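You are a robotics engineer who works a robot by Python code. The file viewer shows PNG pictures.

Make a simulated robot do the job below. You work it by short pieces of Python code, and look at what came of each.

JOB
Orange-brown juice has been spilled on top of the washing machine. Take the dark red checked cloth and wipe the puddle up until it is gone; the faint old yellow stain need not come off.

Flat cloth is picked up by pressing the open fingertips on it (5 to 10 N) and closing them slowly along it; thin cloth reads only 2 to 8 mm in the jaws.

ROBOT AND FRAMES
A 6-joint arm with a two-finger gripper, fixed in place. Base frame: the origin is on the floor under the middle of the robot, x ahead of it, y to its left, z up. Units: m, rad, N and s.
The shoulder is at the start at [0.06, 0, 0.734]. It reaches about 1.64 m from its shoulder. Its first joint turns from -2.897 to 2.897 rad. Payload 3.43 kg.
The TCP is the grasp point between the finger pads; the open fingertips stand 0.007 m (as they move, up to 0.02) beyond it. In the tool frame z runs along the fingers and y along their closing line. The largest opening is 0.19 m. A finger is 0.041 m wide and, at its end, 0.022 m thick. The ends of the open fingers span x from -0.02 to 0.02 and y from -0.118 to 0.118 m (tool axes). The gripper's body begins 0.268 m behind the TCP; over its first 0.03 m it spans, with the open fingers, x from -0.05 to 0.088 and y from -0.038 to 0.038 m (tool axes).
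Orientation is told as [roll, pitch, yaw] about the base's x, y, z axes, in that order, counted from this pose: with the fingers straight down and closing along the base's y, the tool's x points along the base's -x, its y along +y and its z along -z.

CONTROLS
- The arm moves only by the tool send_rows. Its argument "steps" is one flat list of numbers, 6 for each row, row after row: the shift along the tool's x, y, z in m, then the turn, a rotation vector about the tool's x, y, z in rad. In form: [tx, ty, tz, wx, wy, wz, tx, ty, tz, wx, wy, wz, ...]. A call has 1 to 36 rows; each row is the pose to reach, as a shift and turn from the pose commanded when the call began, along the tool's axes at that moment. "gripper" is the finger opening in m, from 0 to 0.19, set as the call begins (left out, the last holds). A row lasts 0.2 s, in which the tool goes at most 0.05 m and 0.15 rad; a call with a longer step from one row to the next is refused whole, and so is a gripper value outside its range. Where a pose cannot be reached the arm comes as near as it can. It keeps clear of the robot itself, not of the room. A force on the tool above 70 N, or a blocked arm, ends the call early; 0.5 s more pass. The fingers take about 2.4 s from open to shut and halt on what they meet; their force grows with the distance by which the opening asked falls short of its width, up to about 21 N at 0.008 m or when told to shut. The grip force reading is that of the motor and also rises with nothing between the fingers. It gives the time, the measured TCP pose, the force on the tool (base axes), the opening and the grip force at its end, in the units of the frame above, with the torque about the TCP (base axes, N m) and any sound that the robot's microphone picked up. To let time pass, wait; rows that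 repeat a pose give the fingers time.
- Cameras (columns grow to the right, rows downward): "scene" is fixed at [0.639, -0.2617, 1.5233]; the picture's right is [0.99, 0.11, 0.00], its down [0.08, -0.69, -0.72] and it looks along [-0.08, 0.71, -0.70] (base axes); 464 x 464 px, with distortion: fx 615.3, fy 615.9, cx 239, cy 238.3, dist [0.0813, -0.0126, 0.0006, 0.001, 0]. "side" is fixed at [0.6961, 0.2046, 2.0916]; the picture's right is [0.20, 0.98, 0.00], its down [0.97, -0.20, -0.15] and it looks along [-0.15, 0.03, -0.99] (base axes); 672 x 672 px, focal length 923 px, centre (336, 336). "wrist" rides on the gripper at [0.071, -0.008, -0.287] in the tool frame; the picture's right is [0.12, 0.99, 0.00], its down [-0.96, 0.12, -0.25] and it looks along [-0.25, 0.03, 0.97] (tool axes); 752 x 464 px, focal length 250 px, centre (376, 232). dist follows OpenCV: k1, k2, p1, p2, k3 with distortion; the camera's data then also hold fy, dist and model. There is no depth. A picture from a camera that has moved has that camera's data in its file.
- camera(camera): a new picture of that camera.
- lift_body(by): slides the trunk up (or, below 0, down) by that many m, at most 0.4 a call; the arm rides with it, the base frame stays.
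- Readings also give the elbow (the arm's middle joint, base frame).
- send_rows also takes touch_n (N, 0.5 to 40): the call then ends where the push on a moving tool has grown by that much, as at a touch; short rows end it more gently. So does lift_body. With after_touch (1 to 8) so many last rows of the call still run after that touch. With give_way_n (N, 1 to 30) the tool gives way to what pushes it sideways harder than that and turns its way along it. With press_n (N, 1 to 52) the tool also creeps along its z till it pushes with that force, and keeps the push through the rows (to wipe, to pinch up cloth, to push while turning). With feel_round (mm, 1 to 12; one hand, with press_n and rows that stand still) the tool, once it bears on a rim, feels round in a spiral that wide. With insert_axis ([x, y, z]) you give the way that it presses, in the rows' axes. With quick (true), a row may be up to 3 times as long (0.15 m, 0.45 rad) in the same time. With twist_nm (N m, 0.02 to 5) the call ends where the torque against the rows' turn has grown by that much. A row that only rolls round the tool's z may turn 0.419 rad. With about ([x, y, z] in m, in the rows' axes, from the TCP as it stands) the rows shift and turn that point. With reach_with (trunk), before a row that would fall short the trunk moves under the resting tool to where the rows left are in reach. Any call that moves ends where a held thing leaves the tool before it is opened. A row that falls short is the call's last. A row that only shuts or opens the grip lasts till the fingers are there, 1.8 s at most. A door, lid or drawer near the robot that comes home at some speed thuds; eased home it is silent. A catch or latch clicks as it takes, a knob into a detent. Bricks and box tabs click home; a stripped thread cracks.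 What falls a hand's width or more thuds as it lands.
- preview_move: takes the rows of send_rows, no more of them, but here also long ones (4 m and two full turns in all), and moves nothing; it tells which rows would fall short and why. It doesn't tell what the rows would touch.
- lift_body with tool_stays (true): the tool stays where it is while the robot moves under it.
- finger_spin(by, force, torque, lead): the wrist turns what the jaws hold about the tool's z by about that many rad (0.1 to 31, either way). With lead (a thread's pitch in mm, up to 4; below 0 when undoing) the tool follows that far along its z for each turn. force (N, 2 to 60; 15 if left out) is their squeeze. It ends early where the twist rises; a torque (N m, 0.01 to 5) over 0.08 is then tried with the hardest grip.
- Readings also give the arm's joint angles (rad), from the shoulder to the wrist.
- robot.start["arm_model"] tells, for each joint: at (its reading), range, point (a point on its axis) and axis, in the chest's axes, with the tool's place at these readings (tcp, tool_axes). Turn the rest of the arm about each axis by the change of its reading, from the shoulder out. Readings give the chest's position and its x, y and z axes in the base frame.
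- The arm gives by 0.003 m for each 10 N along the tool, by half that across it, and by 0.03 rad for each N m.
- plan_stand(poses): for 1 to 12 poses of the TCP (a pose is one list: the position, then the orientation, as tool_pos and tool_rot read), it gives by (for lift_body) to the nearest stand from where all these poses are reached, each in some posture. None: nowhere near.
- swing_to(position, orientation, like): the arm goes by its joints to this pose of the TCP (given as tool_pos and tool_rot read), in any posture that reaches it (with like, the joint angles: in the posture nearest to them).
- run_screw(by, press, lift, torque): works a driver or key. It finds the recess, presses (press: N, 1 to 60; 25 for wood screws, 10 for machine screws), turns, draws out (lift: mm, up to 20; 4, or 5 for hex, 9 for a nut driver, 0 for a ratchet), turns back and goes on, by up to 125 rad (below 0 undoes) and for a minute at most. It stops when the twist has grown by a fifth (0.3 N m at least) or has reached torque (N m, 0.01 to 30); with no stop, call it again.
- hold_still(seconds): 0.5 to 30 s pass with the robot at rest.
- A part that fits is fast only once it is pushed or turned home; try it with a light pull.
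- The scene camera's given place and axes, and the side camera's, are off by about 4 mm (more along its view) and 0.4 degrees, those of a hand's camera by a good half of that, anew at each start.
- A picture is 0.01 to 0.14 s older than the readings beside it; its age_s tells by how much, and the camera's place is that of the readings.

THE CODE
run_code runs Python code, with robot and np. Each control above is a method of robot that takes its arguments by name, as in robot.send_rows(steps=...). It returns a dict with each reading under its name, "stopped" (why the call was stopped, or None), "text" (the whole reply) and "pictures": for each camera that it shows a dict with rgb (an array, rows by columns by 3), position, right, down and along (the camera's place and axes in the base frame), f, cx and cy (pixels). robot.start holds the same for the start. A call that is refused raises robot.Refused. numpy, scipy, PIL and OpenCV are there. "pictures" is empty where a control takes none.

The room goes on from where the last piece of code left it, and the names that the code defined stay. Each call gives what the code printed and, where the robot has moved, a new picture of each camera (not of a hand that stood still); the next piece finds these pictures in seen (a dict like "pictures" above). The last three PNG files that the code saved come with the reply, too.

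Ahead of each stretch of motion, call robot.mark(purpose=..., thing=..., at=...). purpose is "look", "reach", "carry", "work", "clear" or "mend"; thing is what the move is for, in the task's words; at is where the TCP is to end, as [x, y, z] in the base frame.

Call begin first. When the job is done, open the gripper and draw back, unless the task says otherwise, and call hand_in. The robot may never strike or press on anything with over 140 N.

Request:
begin()

```text
The code runs in /workdir/runs/start0.
time: 0.0
tool_pos: [0.3636, 0.4643, 1.0991]
tool_rot: [-0.001, 0.002, 0.002]
contact_force: [0.8, 0.7, 0.5]
wrist_torque: [-0.01, 0.01, 0.0]
width: 0.1901
finger_force: 0.1
joint angles: [-0.993, -0.003, 0.0, 1.524, 0.0, 1.621, 0.993]
elbow: [0.0852, 0.0396, 1.4382]
trunk travel left (down, up): [-0.109, 0.131]
chest position: [0.0, -0.0001, 0.7335]
chest axes: [[1.0, -0.0002, 0.0], [0.0002, 1.0, -0.0002], [0.0, 0.0002, 1.0]]
at 0 s; pictures: scene, wrist, side
```

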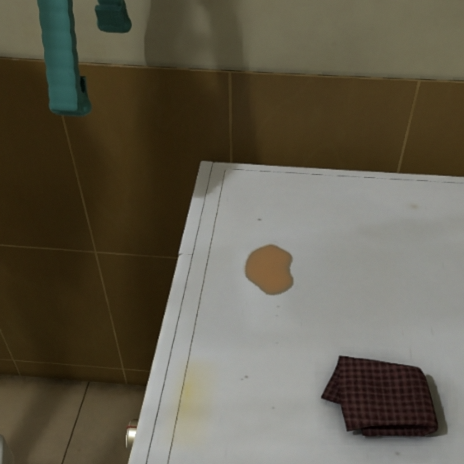

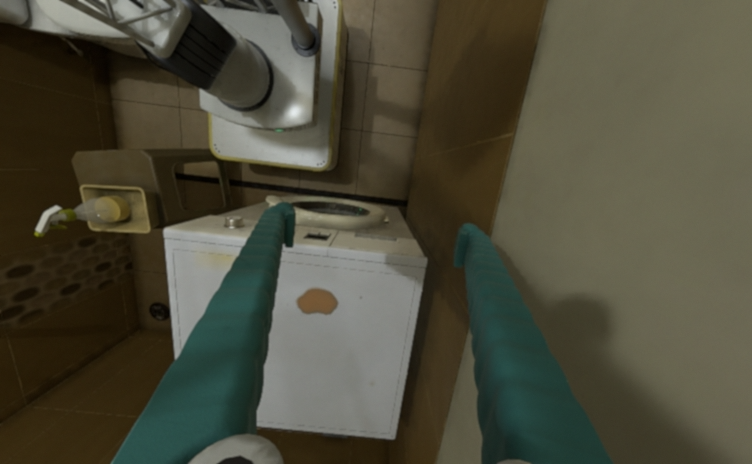

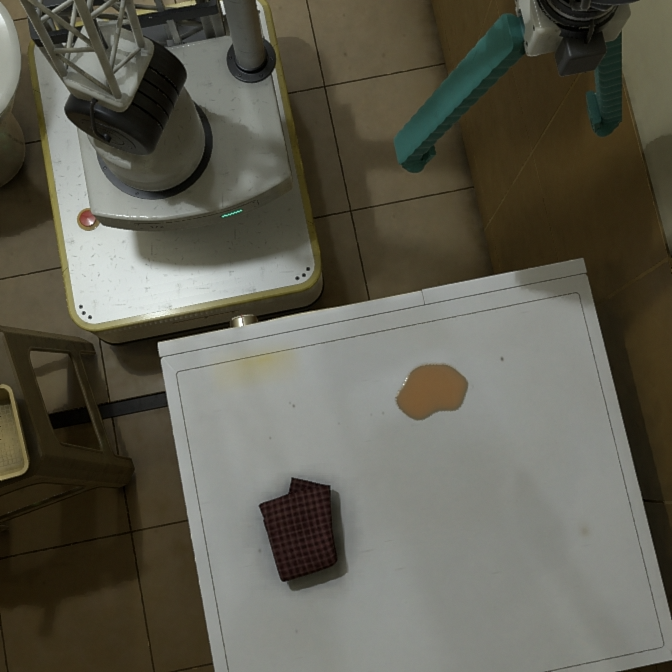

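```python
import cv2
from PIL import Image
P=robot.start['pictures']
for k,v in P.items(): print(k,{a:b for a,b in v.items() if a!='rgb'})
print(robot.start['arm_model'])
def crop(p,box,s,name,g=1.0):
    a=p['rgb'][box[1]:box[3],box[0]:box[2]]
    a=(255*(a/255.)**g).astype(np.uint8)
    Image.fromarray(a).resize((a.shape[1]*s,a.shape[0]*s),Image.BICUBIC).save(name)
crop(P['scene'],(304,330,464,460),6,'a.png',0.6)
crop(P['side'],(230,460,370,600),6,'b.png',0.6)
```

```text
scene {'position': array([ 0.639 , -0.2617,  1.5233]), 'right': array([0.994 , 0.1091, 0.    ]), 'down': array([ 0.0762, -0.6948, -0.7152]), 'along': array([-0.078 ,  0.7109, -0.6989]), 'f': 615.3, 'cx': 239.0, 'cy': 238.3, 'fy': 615.9, 'dist': array([ 0.0813, -0.0126,  0.0006,  0.001 ,  0.    ]), 'model': 'radial', 'age_s': 0.046}
wrist {'position': array([0.2917, 0.4559, 1.3871]), 'right': array([-1.186e-01,  9.929e-01,  8.000e-04]), 'down': array([0.9617, 0.1146, 0.249 ]), 'along': array([ 0.2471,  0.0303, -0.9685]), 'f': 250.1, 'cx': 376.0, 'cy': 232.0, 'age_s': 0.048}
side {'position': array([0.6961, 0.2046, 2.0916]), 'right': array([0.1982, 0.9802, 0.    ]), 'down': array([ 0.9692, -0.196 , -0.1494]), 'along': array([-0.1464,  0.0296, -0.9888]), 'f': 923.2, 'cx': 336.0, 'cy': 336.0, 'age_s': 0.061}
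{'at': [-0.99274, -0.00367, 0.0, 1.52402, 0.0, 1.62124, 0.99292], 'range': [[-2.86234, 2.86234], [-1.46608, 2.05949], [0.0, 0.0], [0.03491, 2.56563], [-2.86234, 2.86234], [-2.00713, 2.00713], [-3.00197, 3.00197]], 'point': [[0.06, -0.0001, -0.2143], [0.06, -0.0001, 0.0001], [0.0596, -0.0008, 0.2124], [0.0845, 0.0374, 0.7079], [0.1727, 0.1725, 0.7637], [0.3628, 0.464, 0.7813], [0.3628, 0.464, 0.7113]], 'axis': [[0.0, 0.0002, -1.0], [-0.8375, 0.5464, 0.0001], [0.0, 0.0, 0.0], [-0.8375, 0.5464, 0.0001], [0.5457, 0.8365, 0.0506], [-0.8375, 0.5464, 0.0], [0.0, 0.0001, -1.0]], 'slides': [False, False, False, False, False, False, False], 'tcp': [0.3628, 0.464, 0.3663], 'tool_axes': [[-1.0, 0.0001, 0.0], [0.0001, 1.0, 0.0001], [0.0, 0.0001, -1.0]]}
at 0 s; pictures: a.png, b.png
```

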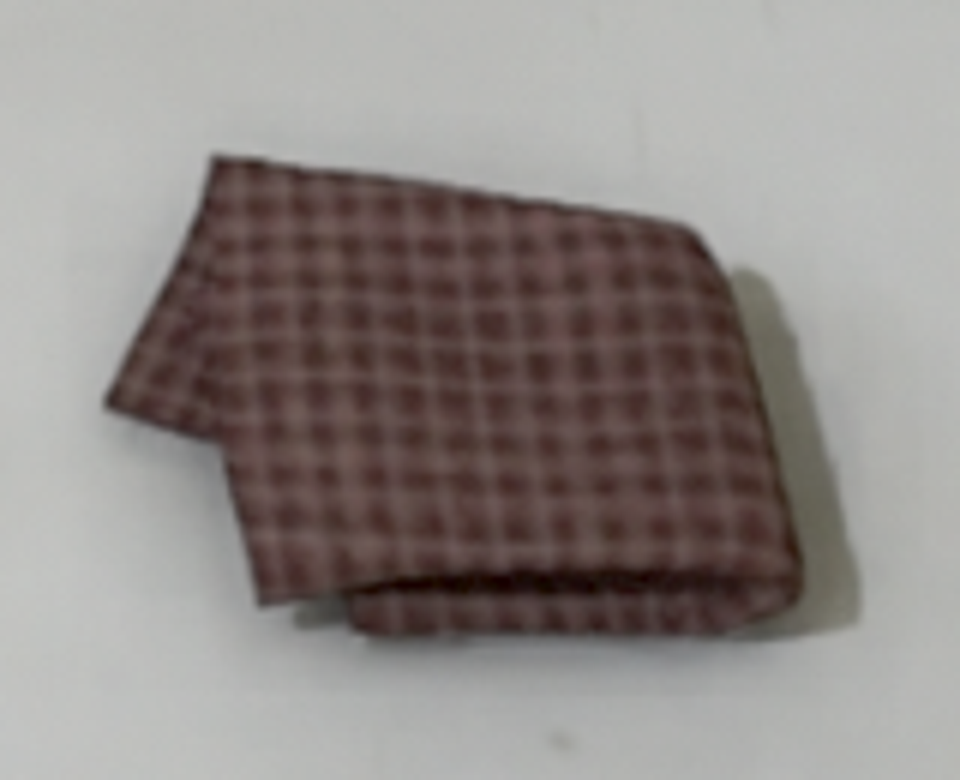

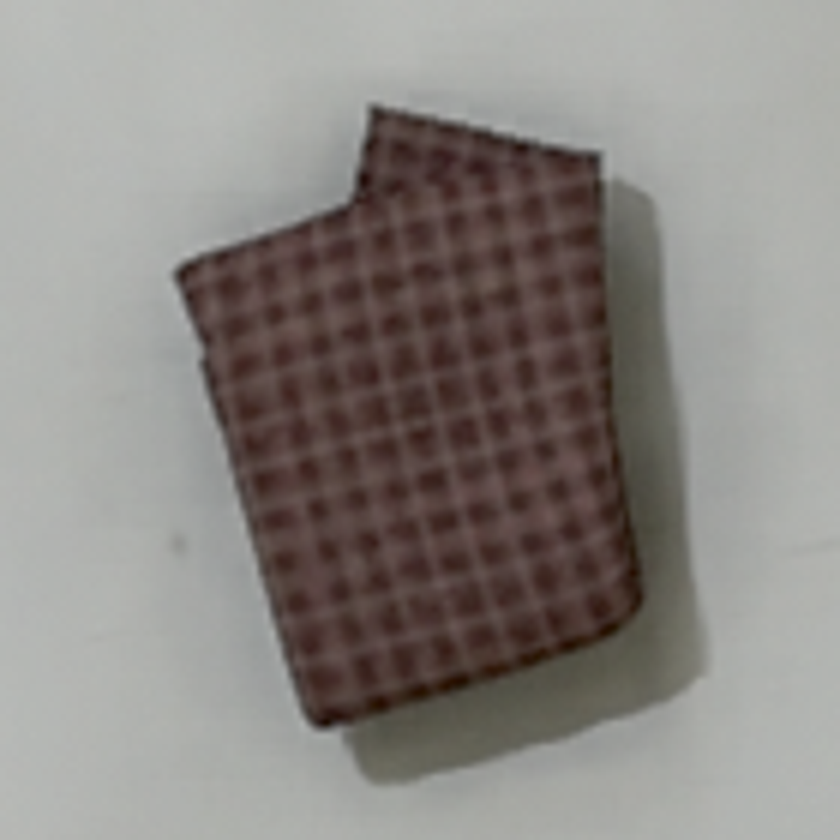

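```python
def ray(p,u,v):
    if 'dist' in p:
        K=np.array([[p['f'],0,p['cx']],[0,p['fy'],p['cy']],[0,0,1]])
        x,y=cv2.undistortPoints(np.array([[[u,v]]],float),K,np.array(p['dist']))[0,0]
    else: x,y=(u-p['cx'])/p['f'],(v-p['cy'])/p['f']
    d=np.array(p['along'])+x*np.array(p['right'])+y*np.array(p['down'])
    return np.array(p['position']),d/np.linalg.norm(d)
def tri(*rs):
    A=sum(np.eye(3)-np.outer(d,d) for o,d in rs); b=sum((np.eye(3)-np.outer(d,d))@o for o,d in rs)
    X=np.linalg.solve(A,b); return X.round(4),[round(np.linalg.norm(np.cross(X-o,d)),4) for o,d in rs]
def onz(p,u,v,z):
    o,d=ray(p,u,v); return o+d*(z-o[2])/d[2]
S,D,W=P['scene'],P['side'],P['wrist']
for n,a,b in [('corner',(201,161),(583.5,259)),('line',(226,169.5),(580,292.5)),('dot',(259.5,219),(502,358.5)),('dot2',(246,377),(293.5,405.5)),('dot3',(304+561/6,330+741/6),(230+178/6,460+545/6))]:
    print(n,tri(ray(S,*a),ray(D,*b)))
for a,b in [((215,157),(600,155)),((107,405),(372,106)),((260,603),(177,272)),((800,575),(315,725)),((695,228),(640,615)),((222,445),(355,205)),((355,630),(202,360))]:
    print(tri(ray(S,304+a[0]/6,330+a[1]/6),ray(D,230+b[0]/6,460+b[1]/6)))
def pud(p):
    a=p['rgb'].astype(int)
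    m=((a[...,0]-a[...,2]>45)&(a[...,0]>110)&(a[...,0]-a[...,1]>25)).astype(np.uint8)
    n,l,st,c=cv2.connectedComponentsWithStats(m)
    i=1+np.argmax(st[1:,4]); return l==i,c[i]
ms,cs=pud(S);md,cd=pud(D);print(cs,cd,tri(ray(S,*(cs+.5)),ray(D,*(cd+.5))))
for p,m in ((S,ms),(D,md)):
    pts=np.array([onz(p,u+.5,v+.5,0.85) for v,u in zip(*np.nonzero(m))]);print(pts.min(0),pts.max(0))
crop(W,(150,180,450,450),3,'a.png',0.8)
crop(D,(370,330,510,450),6,'b.png',0.8)
```

```text
corner (array([0.4779, 0.5922, 0.8659]), [np.float64(0.0004), np.float64(0.0004)])
line (array([0.5228, 0.5775, 0.8626]), [np.float64(0.0015), np.float64(0.0015)])
dot (array([0.5909, 0.4526, 0.8673]), [np.float64(0.0023), np.float64(0.0023)])
dot2 (array([0.5976, 0.1672, 0.8613]), [np.float64(0.0031), np.float64(0.0031)])
dot3 (array([0.775 , 0.0873, 0.8644]), [np.float64(0.0037), np.float64(0.0037)])
(array([0.7108, 0.1939, 0.8862]), [np.float64(0.0033), np.float64(0.0033)])
(array([0.6909, 0.1469, 0.8652]), [np.float64(0.0035), np.float64(0.0035)])
(array([0.7179, 0.0995, 0.88  ]), [np.float64(0.0041), np.float64(0.0041)])
(array([0.8154, 0.1111, 0.891 ]), [np.float64(0.0037), np.float64(0.0037)])
(array([0.8053, 0.1833, 0.8929]), [np.float64(0.0023), np.float64(0.0023)])
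(array([0.7122, 0.1391, 0.8681]), [np.float64(0.0046), np.float64(0.0046)])
(array([0.737 , 0.1006, 0.8719]), [np.float64(0.0036), np.float64(0.0036)])
[268.83618012 268.3136646 ] [429.14705882 389.86226686] (array([0.6137, 0.3488, 0.8662]), [np.float64(0.0027), np.float64(0.0027)])
[0.58474581 0.32150942 0.85      ] [0.64537227 0.40830835 0.85      ]
[0.58383602 0.31473394 0.85      ] [0.6332161  0.39067714 0.85      ]
at 0 s; pictures: a.png, b.png
```

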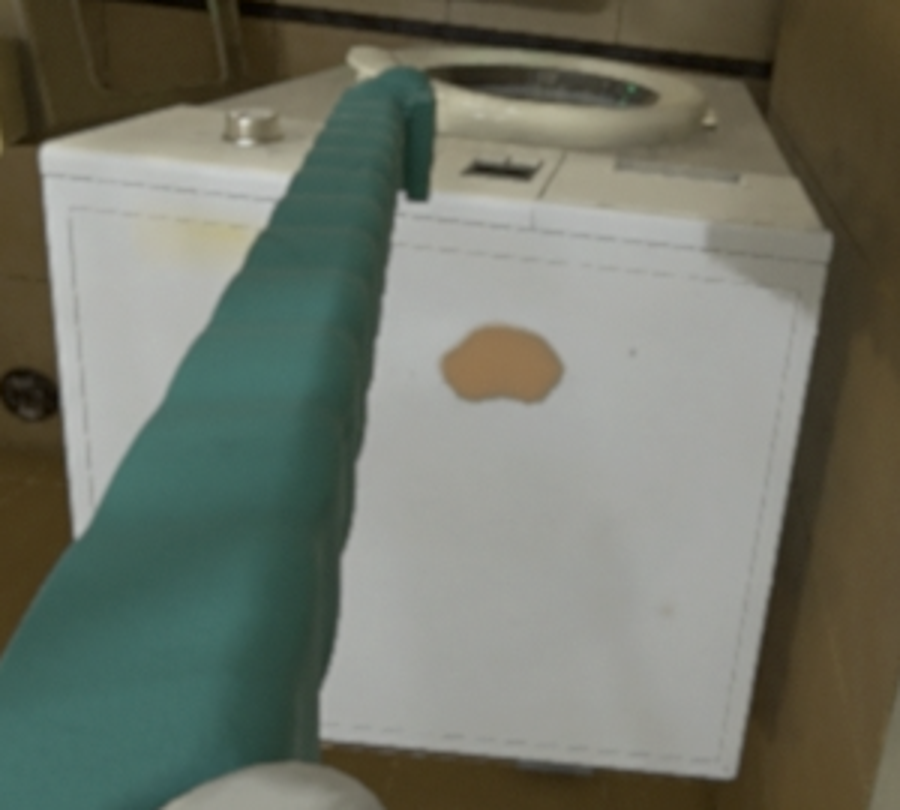

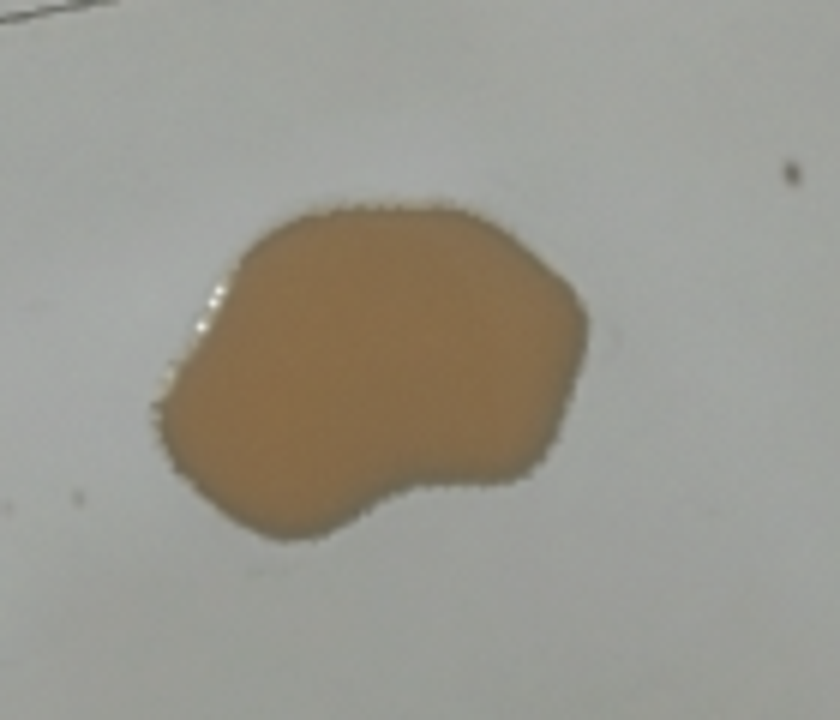

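```python
from scipy.spatial.transform import Rotation as Rot
R0=np.diag([-1.,1,-1])
def RM(rpy): return Rot.from_euler('xyz',rpy).as_matrix()@R0
last=robot.start
def show(r):
    global last; last=r
    print({k:r.get(k) for k in ('time','tool_pos','tool_rot','contact_force','wrist_torque','width','finger_force','stopped')})
def rows_for(pts,rpy=None,fr=None):
    p0=np.array(last['tool_pos']);Ra=RM(last['tool_rot'])
    w=np.zeros(3) if rpy is None else Rot.from_matrix(Ra.T@RM(rpy)).as_rotvec()
    if fr is None: fr=np.arange(1,len(pts)+1)/len(pts)
    return [float(x) for p,f in zip(pts,fr) for x in (*(Ra.T@(np.array(p)-p0)),*(w*f))]
def ease(n):
    t=np.arange(1,n+1)/n; return t*t*(3-2*t)
def bez(cp,s):
    from math import comb
    n=len(cp)-1;cp=np.array(cp,float)
    return [sum(comb(n,i)*(1-t)**(n-i)*t**i*cp[i] for i in range(n+1)) for t in s]
YAW=np.radians(-86)
goal=[0.763,0.147,0.945]
s=ease(18)
pts=bez([last['tool_pos'],[0.56,0.31,1.09],[0.763,0.147,1.07],goal],s)
st=rows_for(pts,[0,0,YAW],s)
pv=robot.preview_move(steps=st);print(pv['text'])
print(np.linalg.norm(np.diff(np.array(pts),axis=0),axis=1).max())
```

```text
every row is in reach
0.05373284108348745
at 0 s; pictures: scene, wrist, side
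```

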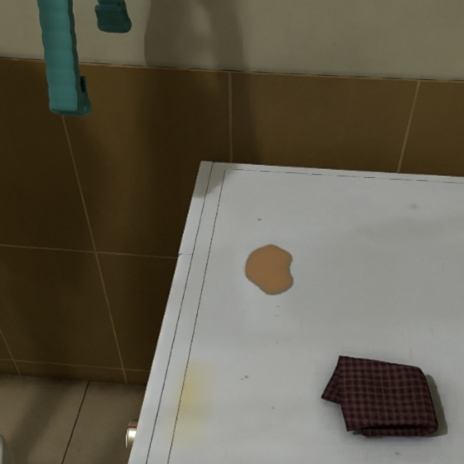

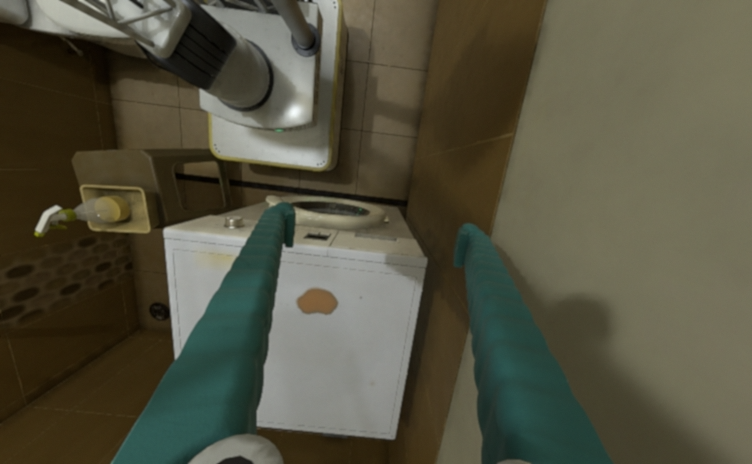

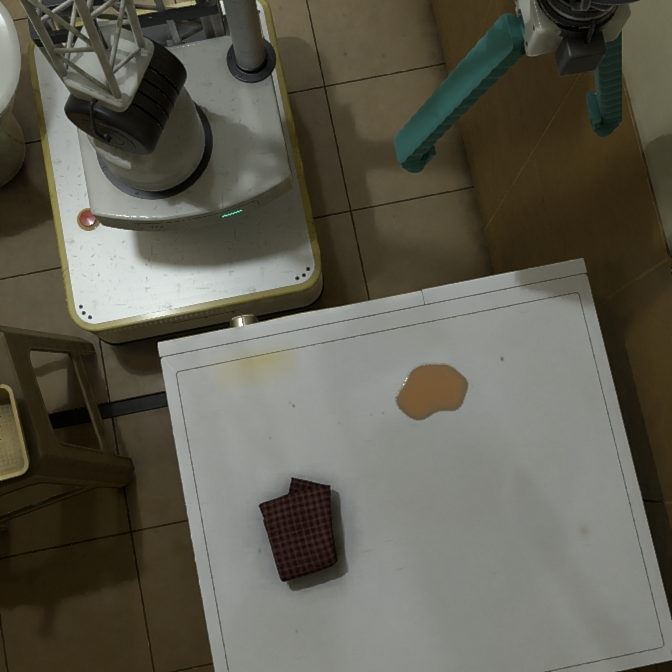

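```python
s=ease(21)
pts=bez([last['tool_pos'],[0.56,0.31,1.09],[0.763,0.147,1.07],goal],s)
robot.mark(purpose="reach",thing="dark red checked cloth",at=[0.763,0.147,0.885])
show(robot.send_rows(steps=rows_for(pts,[0,0,YAW],s),gripper=0.06))
def cam(n): return robot.camera(camera=n)['pictures'][n]
S1,W1=cam('scene'),cam('wrist')
crop(S1,(284,270,464,460),5,'a.png',0.6)
crop(W1,(296,160,456,320),6,'b.png',0.6)
```

```text
{'time': 4.5, 'tool_pos': [0.7628, 0.1454, 0.9467], 'tool_rot': [-0.001, 0.006, -1.499], 'contact_force': [-0.1, -0.3, -0.7], 'wrist_torque': [0.04, 0.04, 0.01], 'width': 0.0605, 'finger_force': 0.1, 'stopped': None}
at 5 s; pictures: scene, wrist, side, a.png, b.png
```

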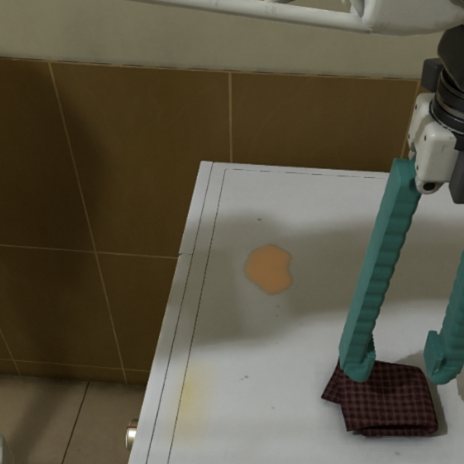

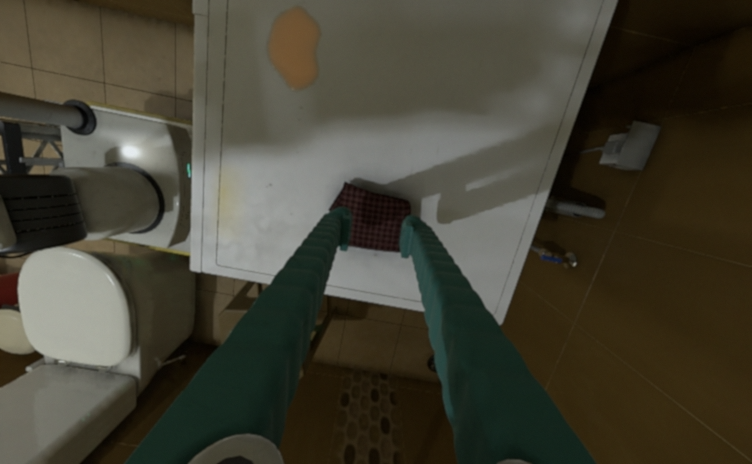

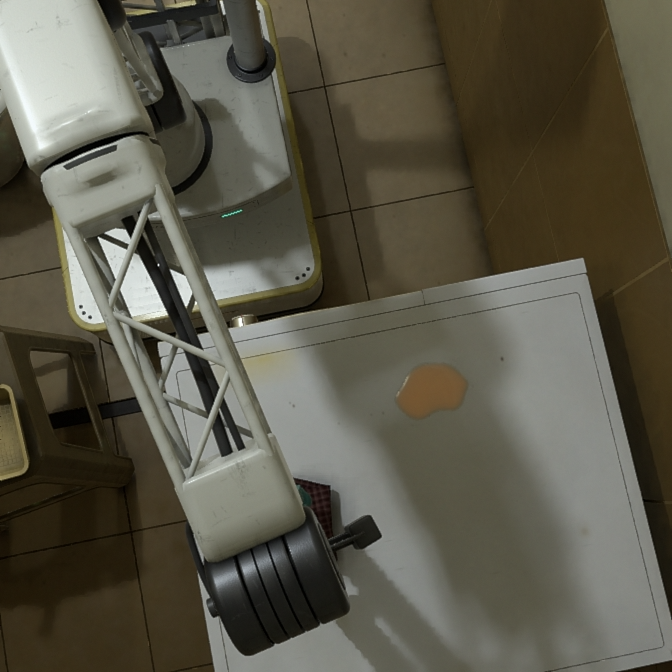

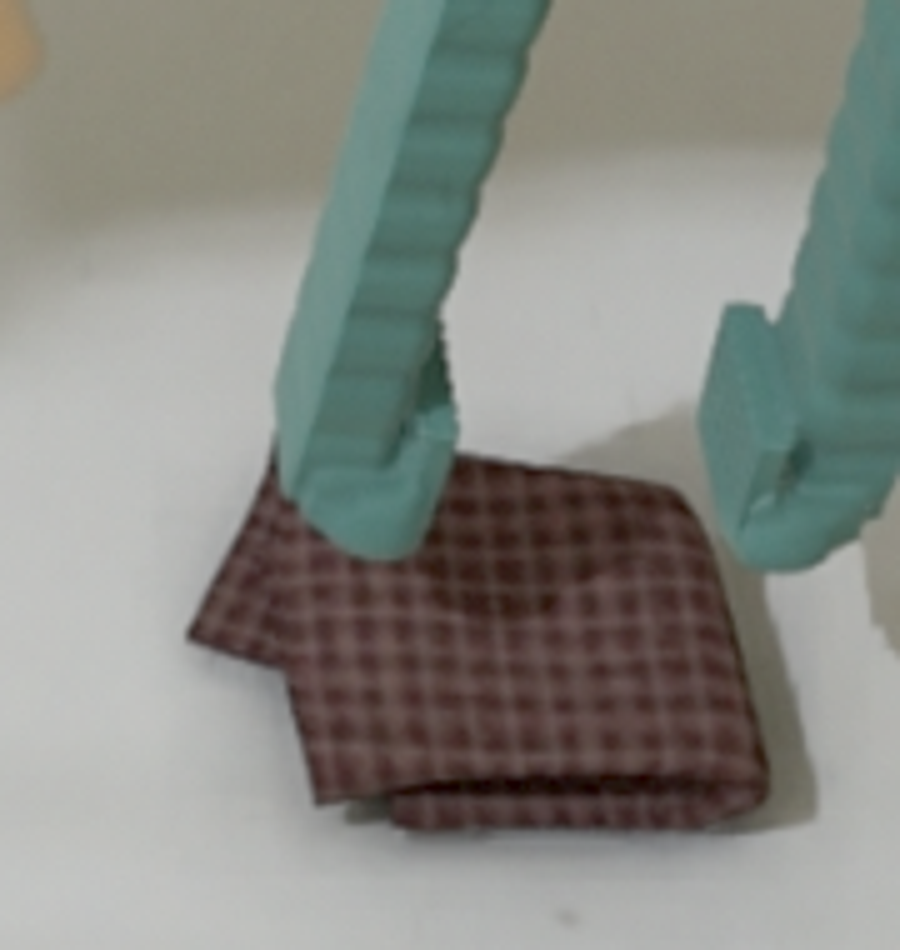

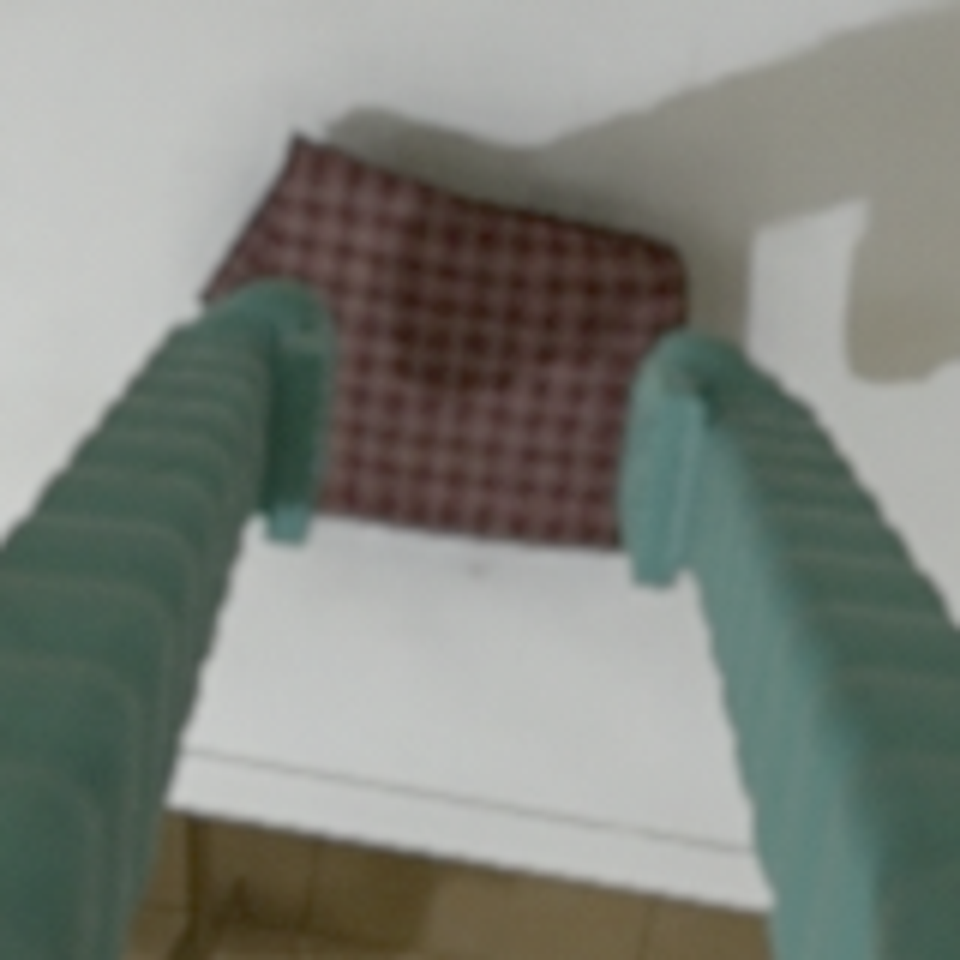

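```python
def proj(p,X):
    d=np.array(X)-p['position'];x,y=d@p['right']/(d@p['along']),d@p['down']/(d@p['along'])
    if 'dist' in p:
        r=x*x+y*y;k=1+p['dist'][0]*r+p['dist'][1]*r*r;x*=k;y*=k
    return np.array([p['cx']+p['f']*x,p['cy']+p.get('fy',p['f'])*y])
for a,b,c in [((215,157),(600,155),(298,133)),((107,405),(372,106),(200,298)),((695,228),(640,615),(682,248)),((561,741),(178,545),(477,570))]:
    rs=ray(S,304+a[0]/6,330+a[1]/6),ray(D,230+b[0]/6,460+b[1]/6),ray(W1,296+c[0]/6,160+c[1]/6)
    X=tri(*rs);print(X,tri(rs[0],rs[2]),onz(W1,296+c[0]/6,160+c[1]/6,X[0][2]))
mw,cw=pud(W1);mw0,cw0=pud(W);print(cw,cw0)
print(tri(ray(W1,294.5,48),ray(W,317.5,301.5)),onz(W1,294.5,48,.864))
print((proj(S1,last['tool_pos'])-[284,270])*5)
```

```text
(array([0.7112, 0.192 , 0.8887]), [np.float64(0.0026), np.float64(0.0044), np.float64(0.0024)]) (array([0.7131, 0.19  , 0.8913]), [np.float64(0.0005), np.float64(0.0005)]) [0.71234881 0.18989223 0.8887    ]
(array([0.6915, 0.1457, 0.8671]), [np.float64(0.0028), np.float64(0.0044), np.float64(0.0018)]) (array([0.6935, 0.1444, 0.8688]), [np.float64(0.0006), np.float64(0.0006)]) [0.69268233 0.14427153 0.8671    ]
(array([0.8042, 0.1824, 0.8943]), [np.float64(0.003), np.float64(0.0019), np.float64(0.0019)]) (array([0.8046, 0.1813, 0.8952]), [np.float64(0.0022), np.float64(0.0022)]) [0.80253228 0.18154569 0.8943    ]
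(array([0.7744, 0.0871, 0.8651]), [np.float64(0.0042), np.float64(0.0033), np.float64(0.001)]) (array([0.7759, 0.0865, 0.8651]), [np.float64(0.0026), np.float64(0.0026)]) [0.77335901 0.08700579 0.8651    ]
[293.90512821  47.89102564] [316.39658444 301.11385199]
(array([0.6138, 0.3514, 0.8495]), [np.float64(0.0033), np.float64(0.0033)]) [0.61757014 0.34331075 0.864     ]
[535.78485461 473.39983195]
at 5 s; pictures: none, as the robot has not moved
```

```python
pts=[[0.763,0.146,z] for z in np.linspace(0.942,0.868,17)]
r=robot.send_rows(steps=rows_for(pts,[0,0,YAW],np.minimum(1,np.arange(1,18)/4)),touch_n=4);show(r)
S1,W1=cam('scene'),cam('wrist')
crop(S1,(284,280,464,460),5,'a.png',0.6)
crop(W1,(296,130,456,290),6,'b.png',0.6)
```

```text
{'time': 8.0, 'tool_pos': [0.7636, 0.1472, 0.8882], 'tool_rot': [0.001, -0.002, -1.506], 'contact_force': [0.4, 0.2, 3.9], 'wrist_torque': [0.04, -0.08, -0.01], 'width': 0.0605, 'finger_force': 0.0, 'stopped': "stopped in row 15: the force on the tool changed by as much as was asked; the commanded pose now lies on the row's line, as far along as the tool got"}
at 8 s; pictures: scene, wrist, side, a.png, b.png
```

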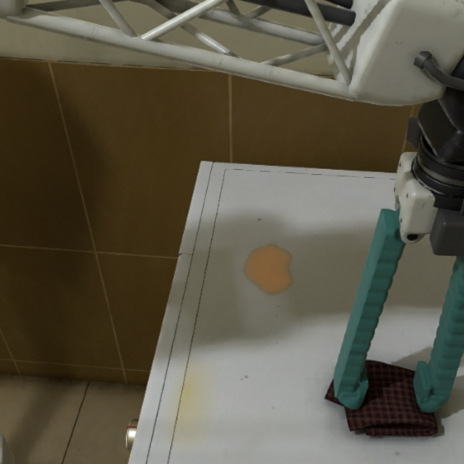

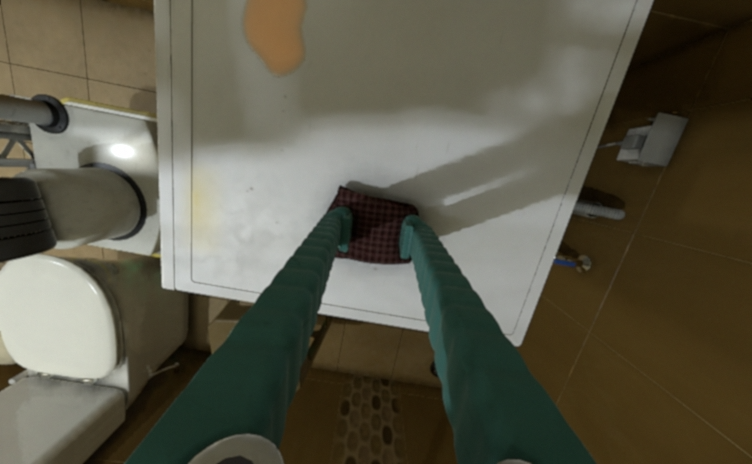

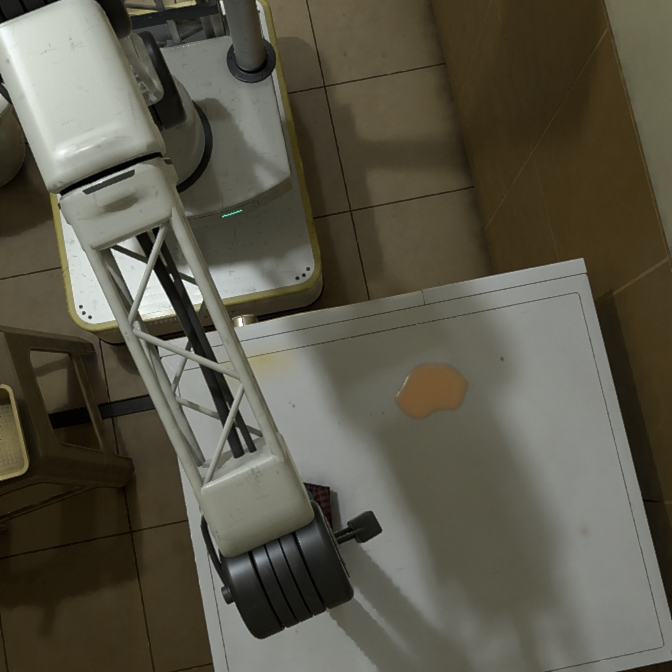

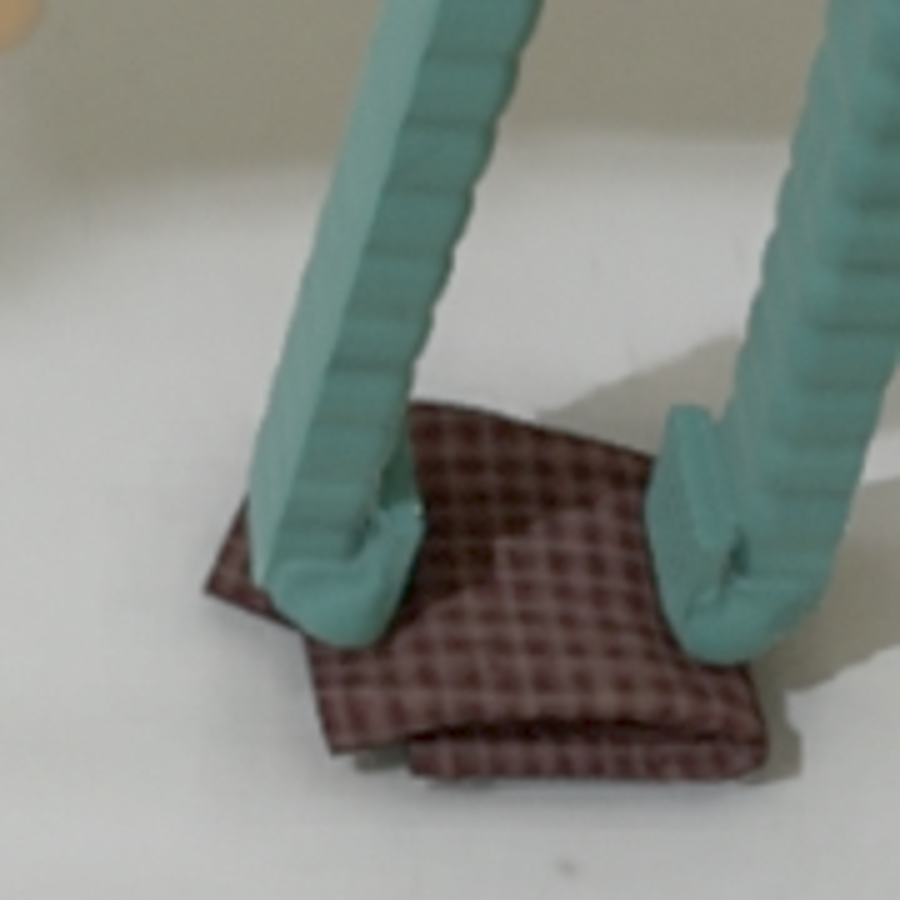

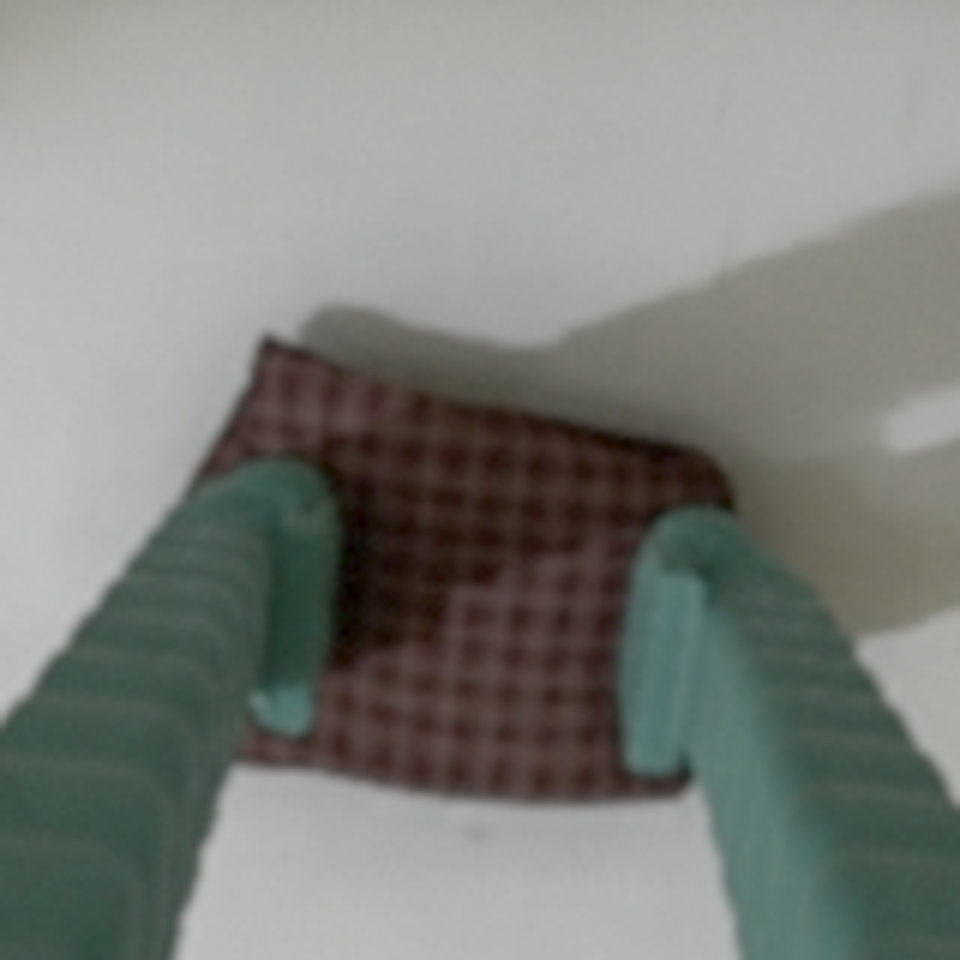

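```python
show(robot.send_rows(steps=[0.]*6*3,press_n=8))
show(robot.send_rows(steps=[0.]*6*3,press_n=8,gripper=0.032))
show(robot.send_rows(steps=[0.]*6*5,press_n=8,gripper=0.0))
S1,W1=cam('scene'),cam('wrist')
crop(S1,(284,280,464,460),5,'a.png',0.6)
crop(W1,(296,130,456,290),6,'b.png',0.6)
```

```text
{'time': 9.0, 'tool_pos': [0.7631, 0.147, 0.8862], 'tool_rot': [0.003, -0.002, -1.506], 'contact_force': [-1.2, -0.5, 5.7], 'wrist_torque': [0.02, -0.11, -0.01], 'width': 0.06, 'finger_force': 0.1, 'stopped': None}
{'time': 10.7, 'tool_pos': [0.764, 0.1463, 0.8827], 'tool_rot': [0.012, -0.001, -1.507], 'contact_force': [0.2, 0.8, 8.1], 'wrist_torque': [0.04, -0.17, 0.0], 'width': 0.0338, 'finger_force': 4.1, 'stopped': None}
{'time': 12.7, 'tool_pos': [0.7639, 0.1464, 0.8827], 'tool_rot': [0.01, -0.001, -1.507], 'contact_force': [1.8, -0.3, 9.1], 'wrist_torque': [0.02, -0.19, 0.01], 'width': 0.0244, 'finger_force': 20.6, 'stopped': None}
at 13 s; pictures: scene, wrist, side, a.png, b.png
```

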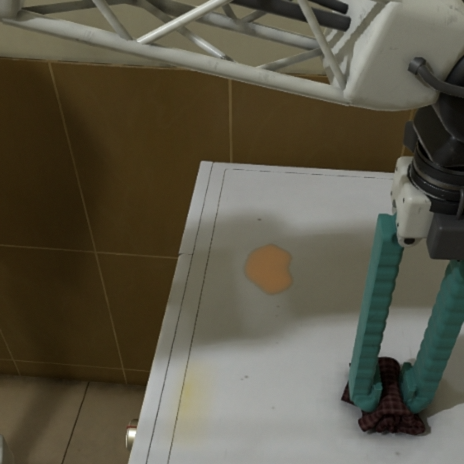

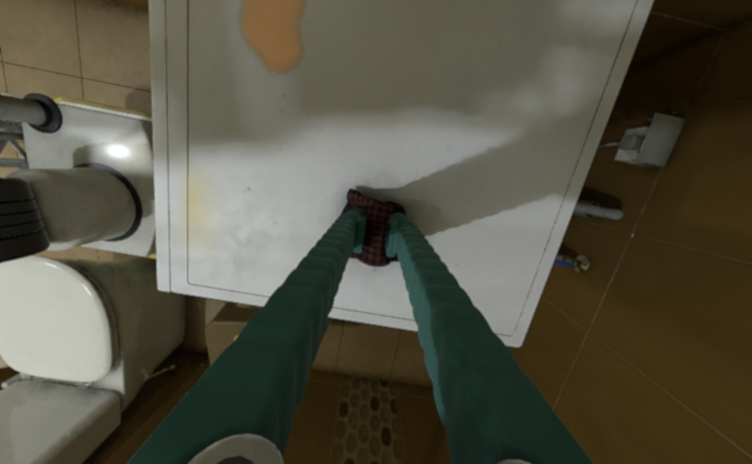

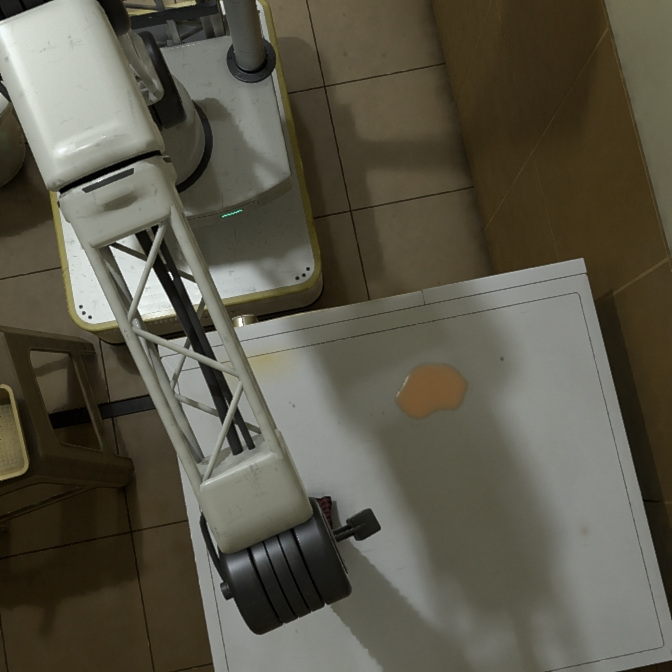

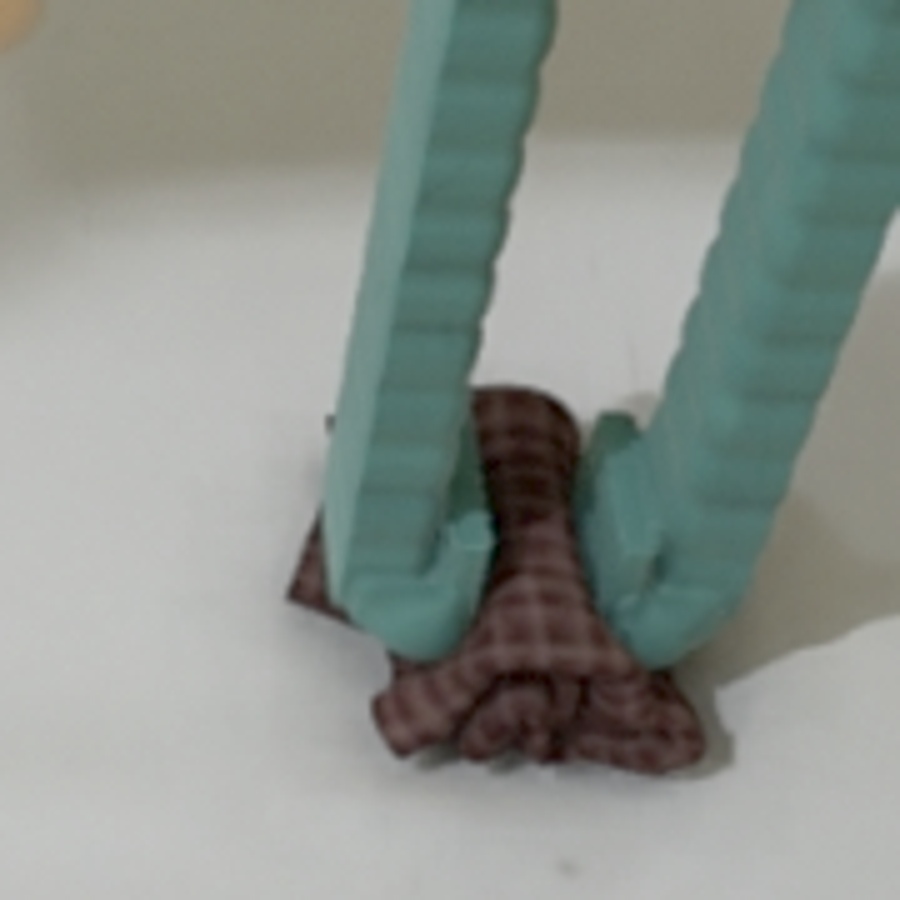

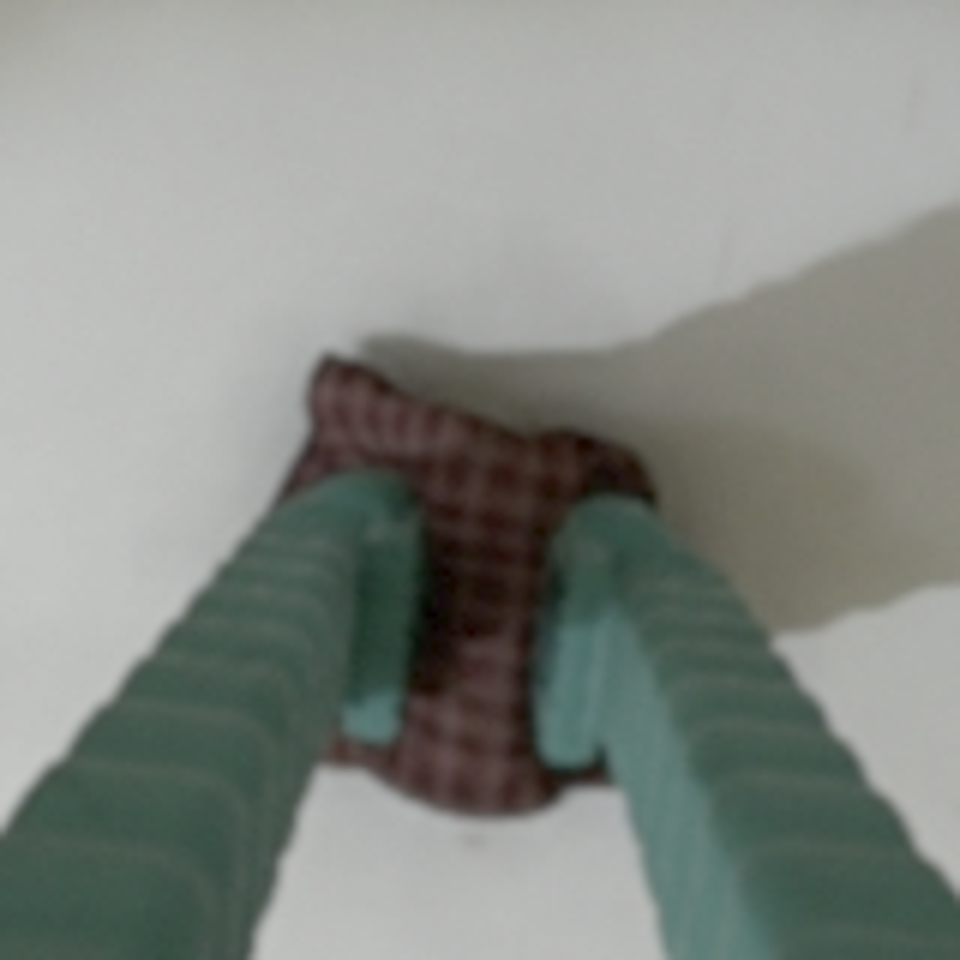

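```python
start=[0.612,0.262,0.905]
robot.mark(purpose="carry",thing="dark red checked cloth",at=[0.612,0.262,0.885])
p0=np.array(last['tool_pos'])
s=ease(13)
pts=bez([p0,p0+[0,0,0.08],[0.612,0.262,0.97],start],s)
show(robot.send_rows(steps=rows_for(pts)))
def look():
    global S1,W1
    S1,W1=cam('scene'),cam('wrist')
    crop(S1,(180,190,370,400),5,'a.png',0.7)
    crop(W1,(256,90,496,330),4,'b.png',0.7)
look()
```

```text
{'time': 15.6, 'tool_pos': [0.6106, 0.2615, 0.9041], 'tool_rot': [0.002, -0.001, -1.508], 'contact_force': [-0.2, -0.1, 0.1], 'wrist_torque': [0.01, -0.05, -0.06], 'width': 0.0239, 'finger_force': 18.7, 'stopped': None}
at 16 s; pictures: scene, wrist, side, a.png, b.png
```

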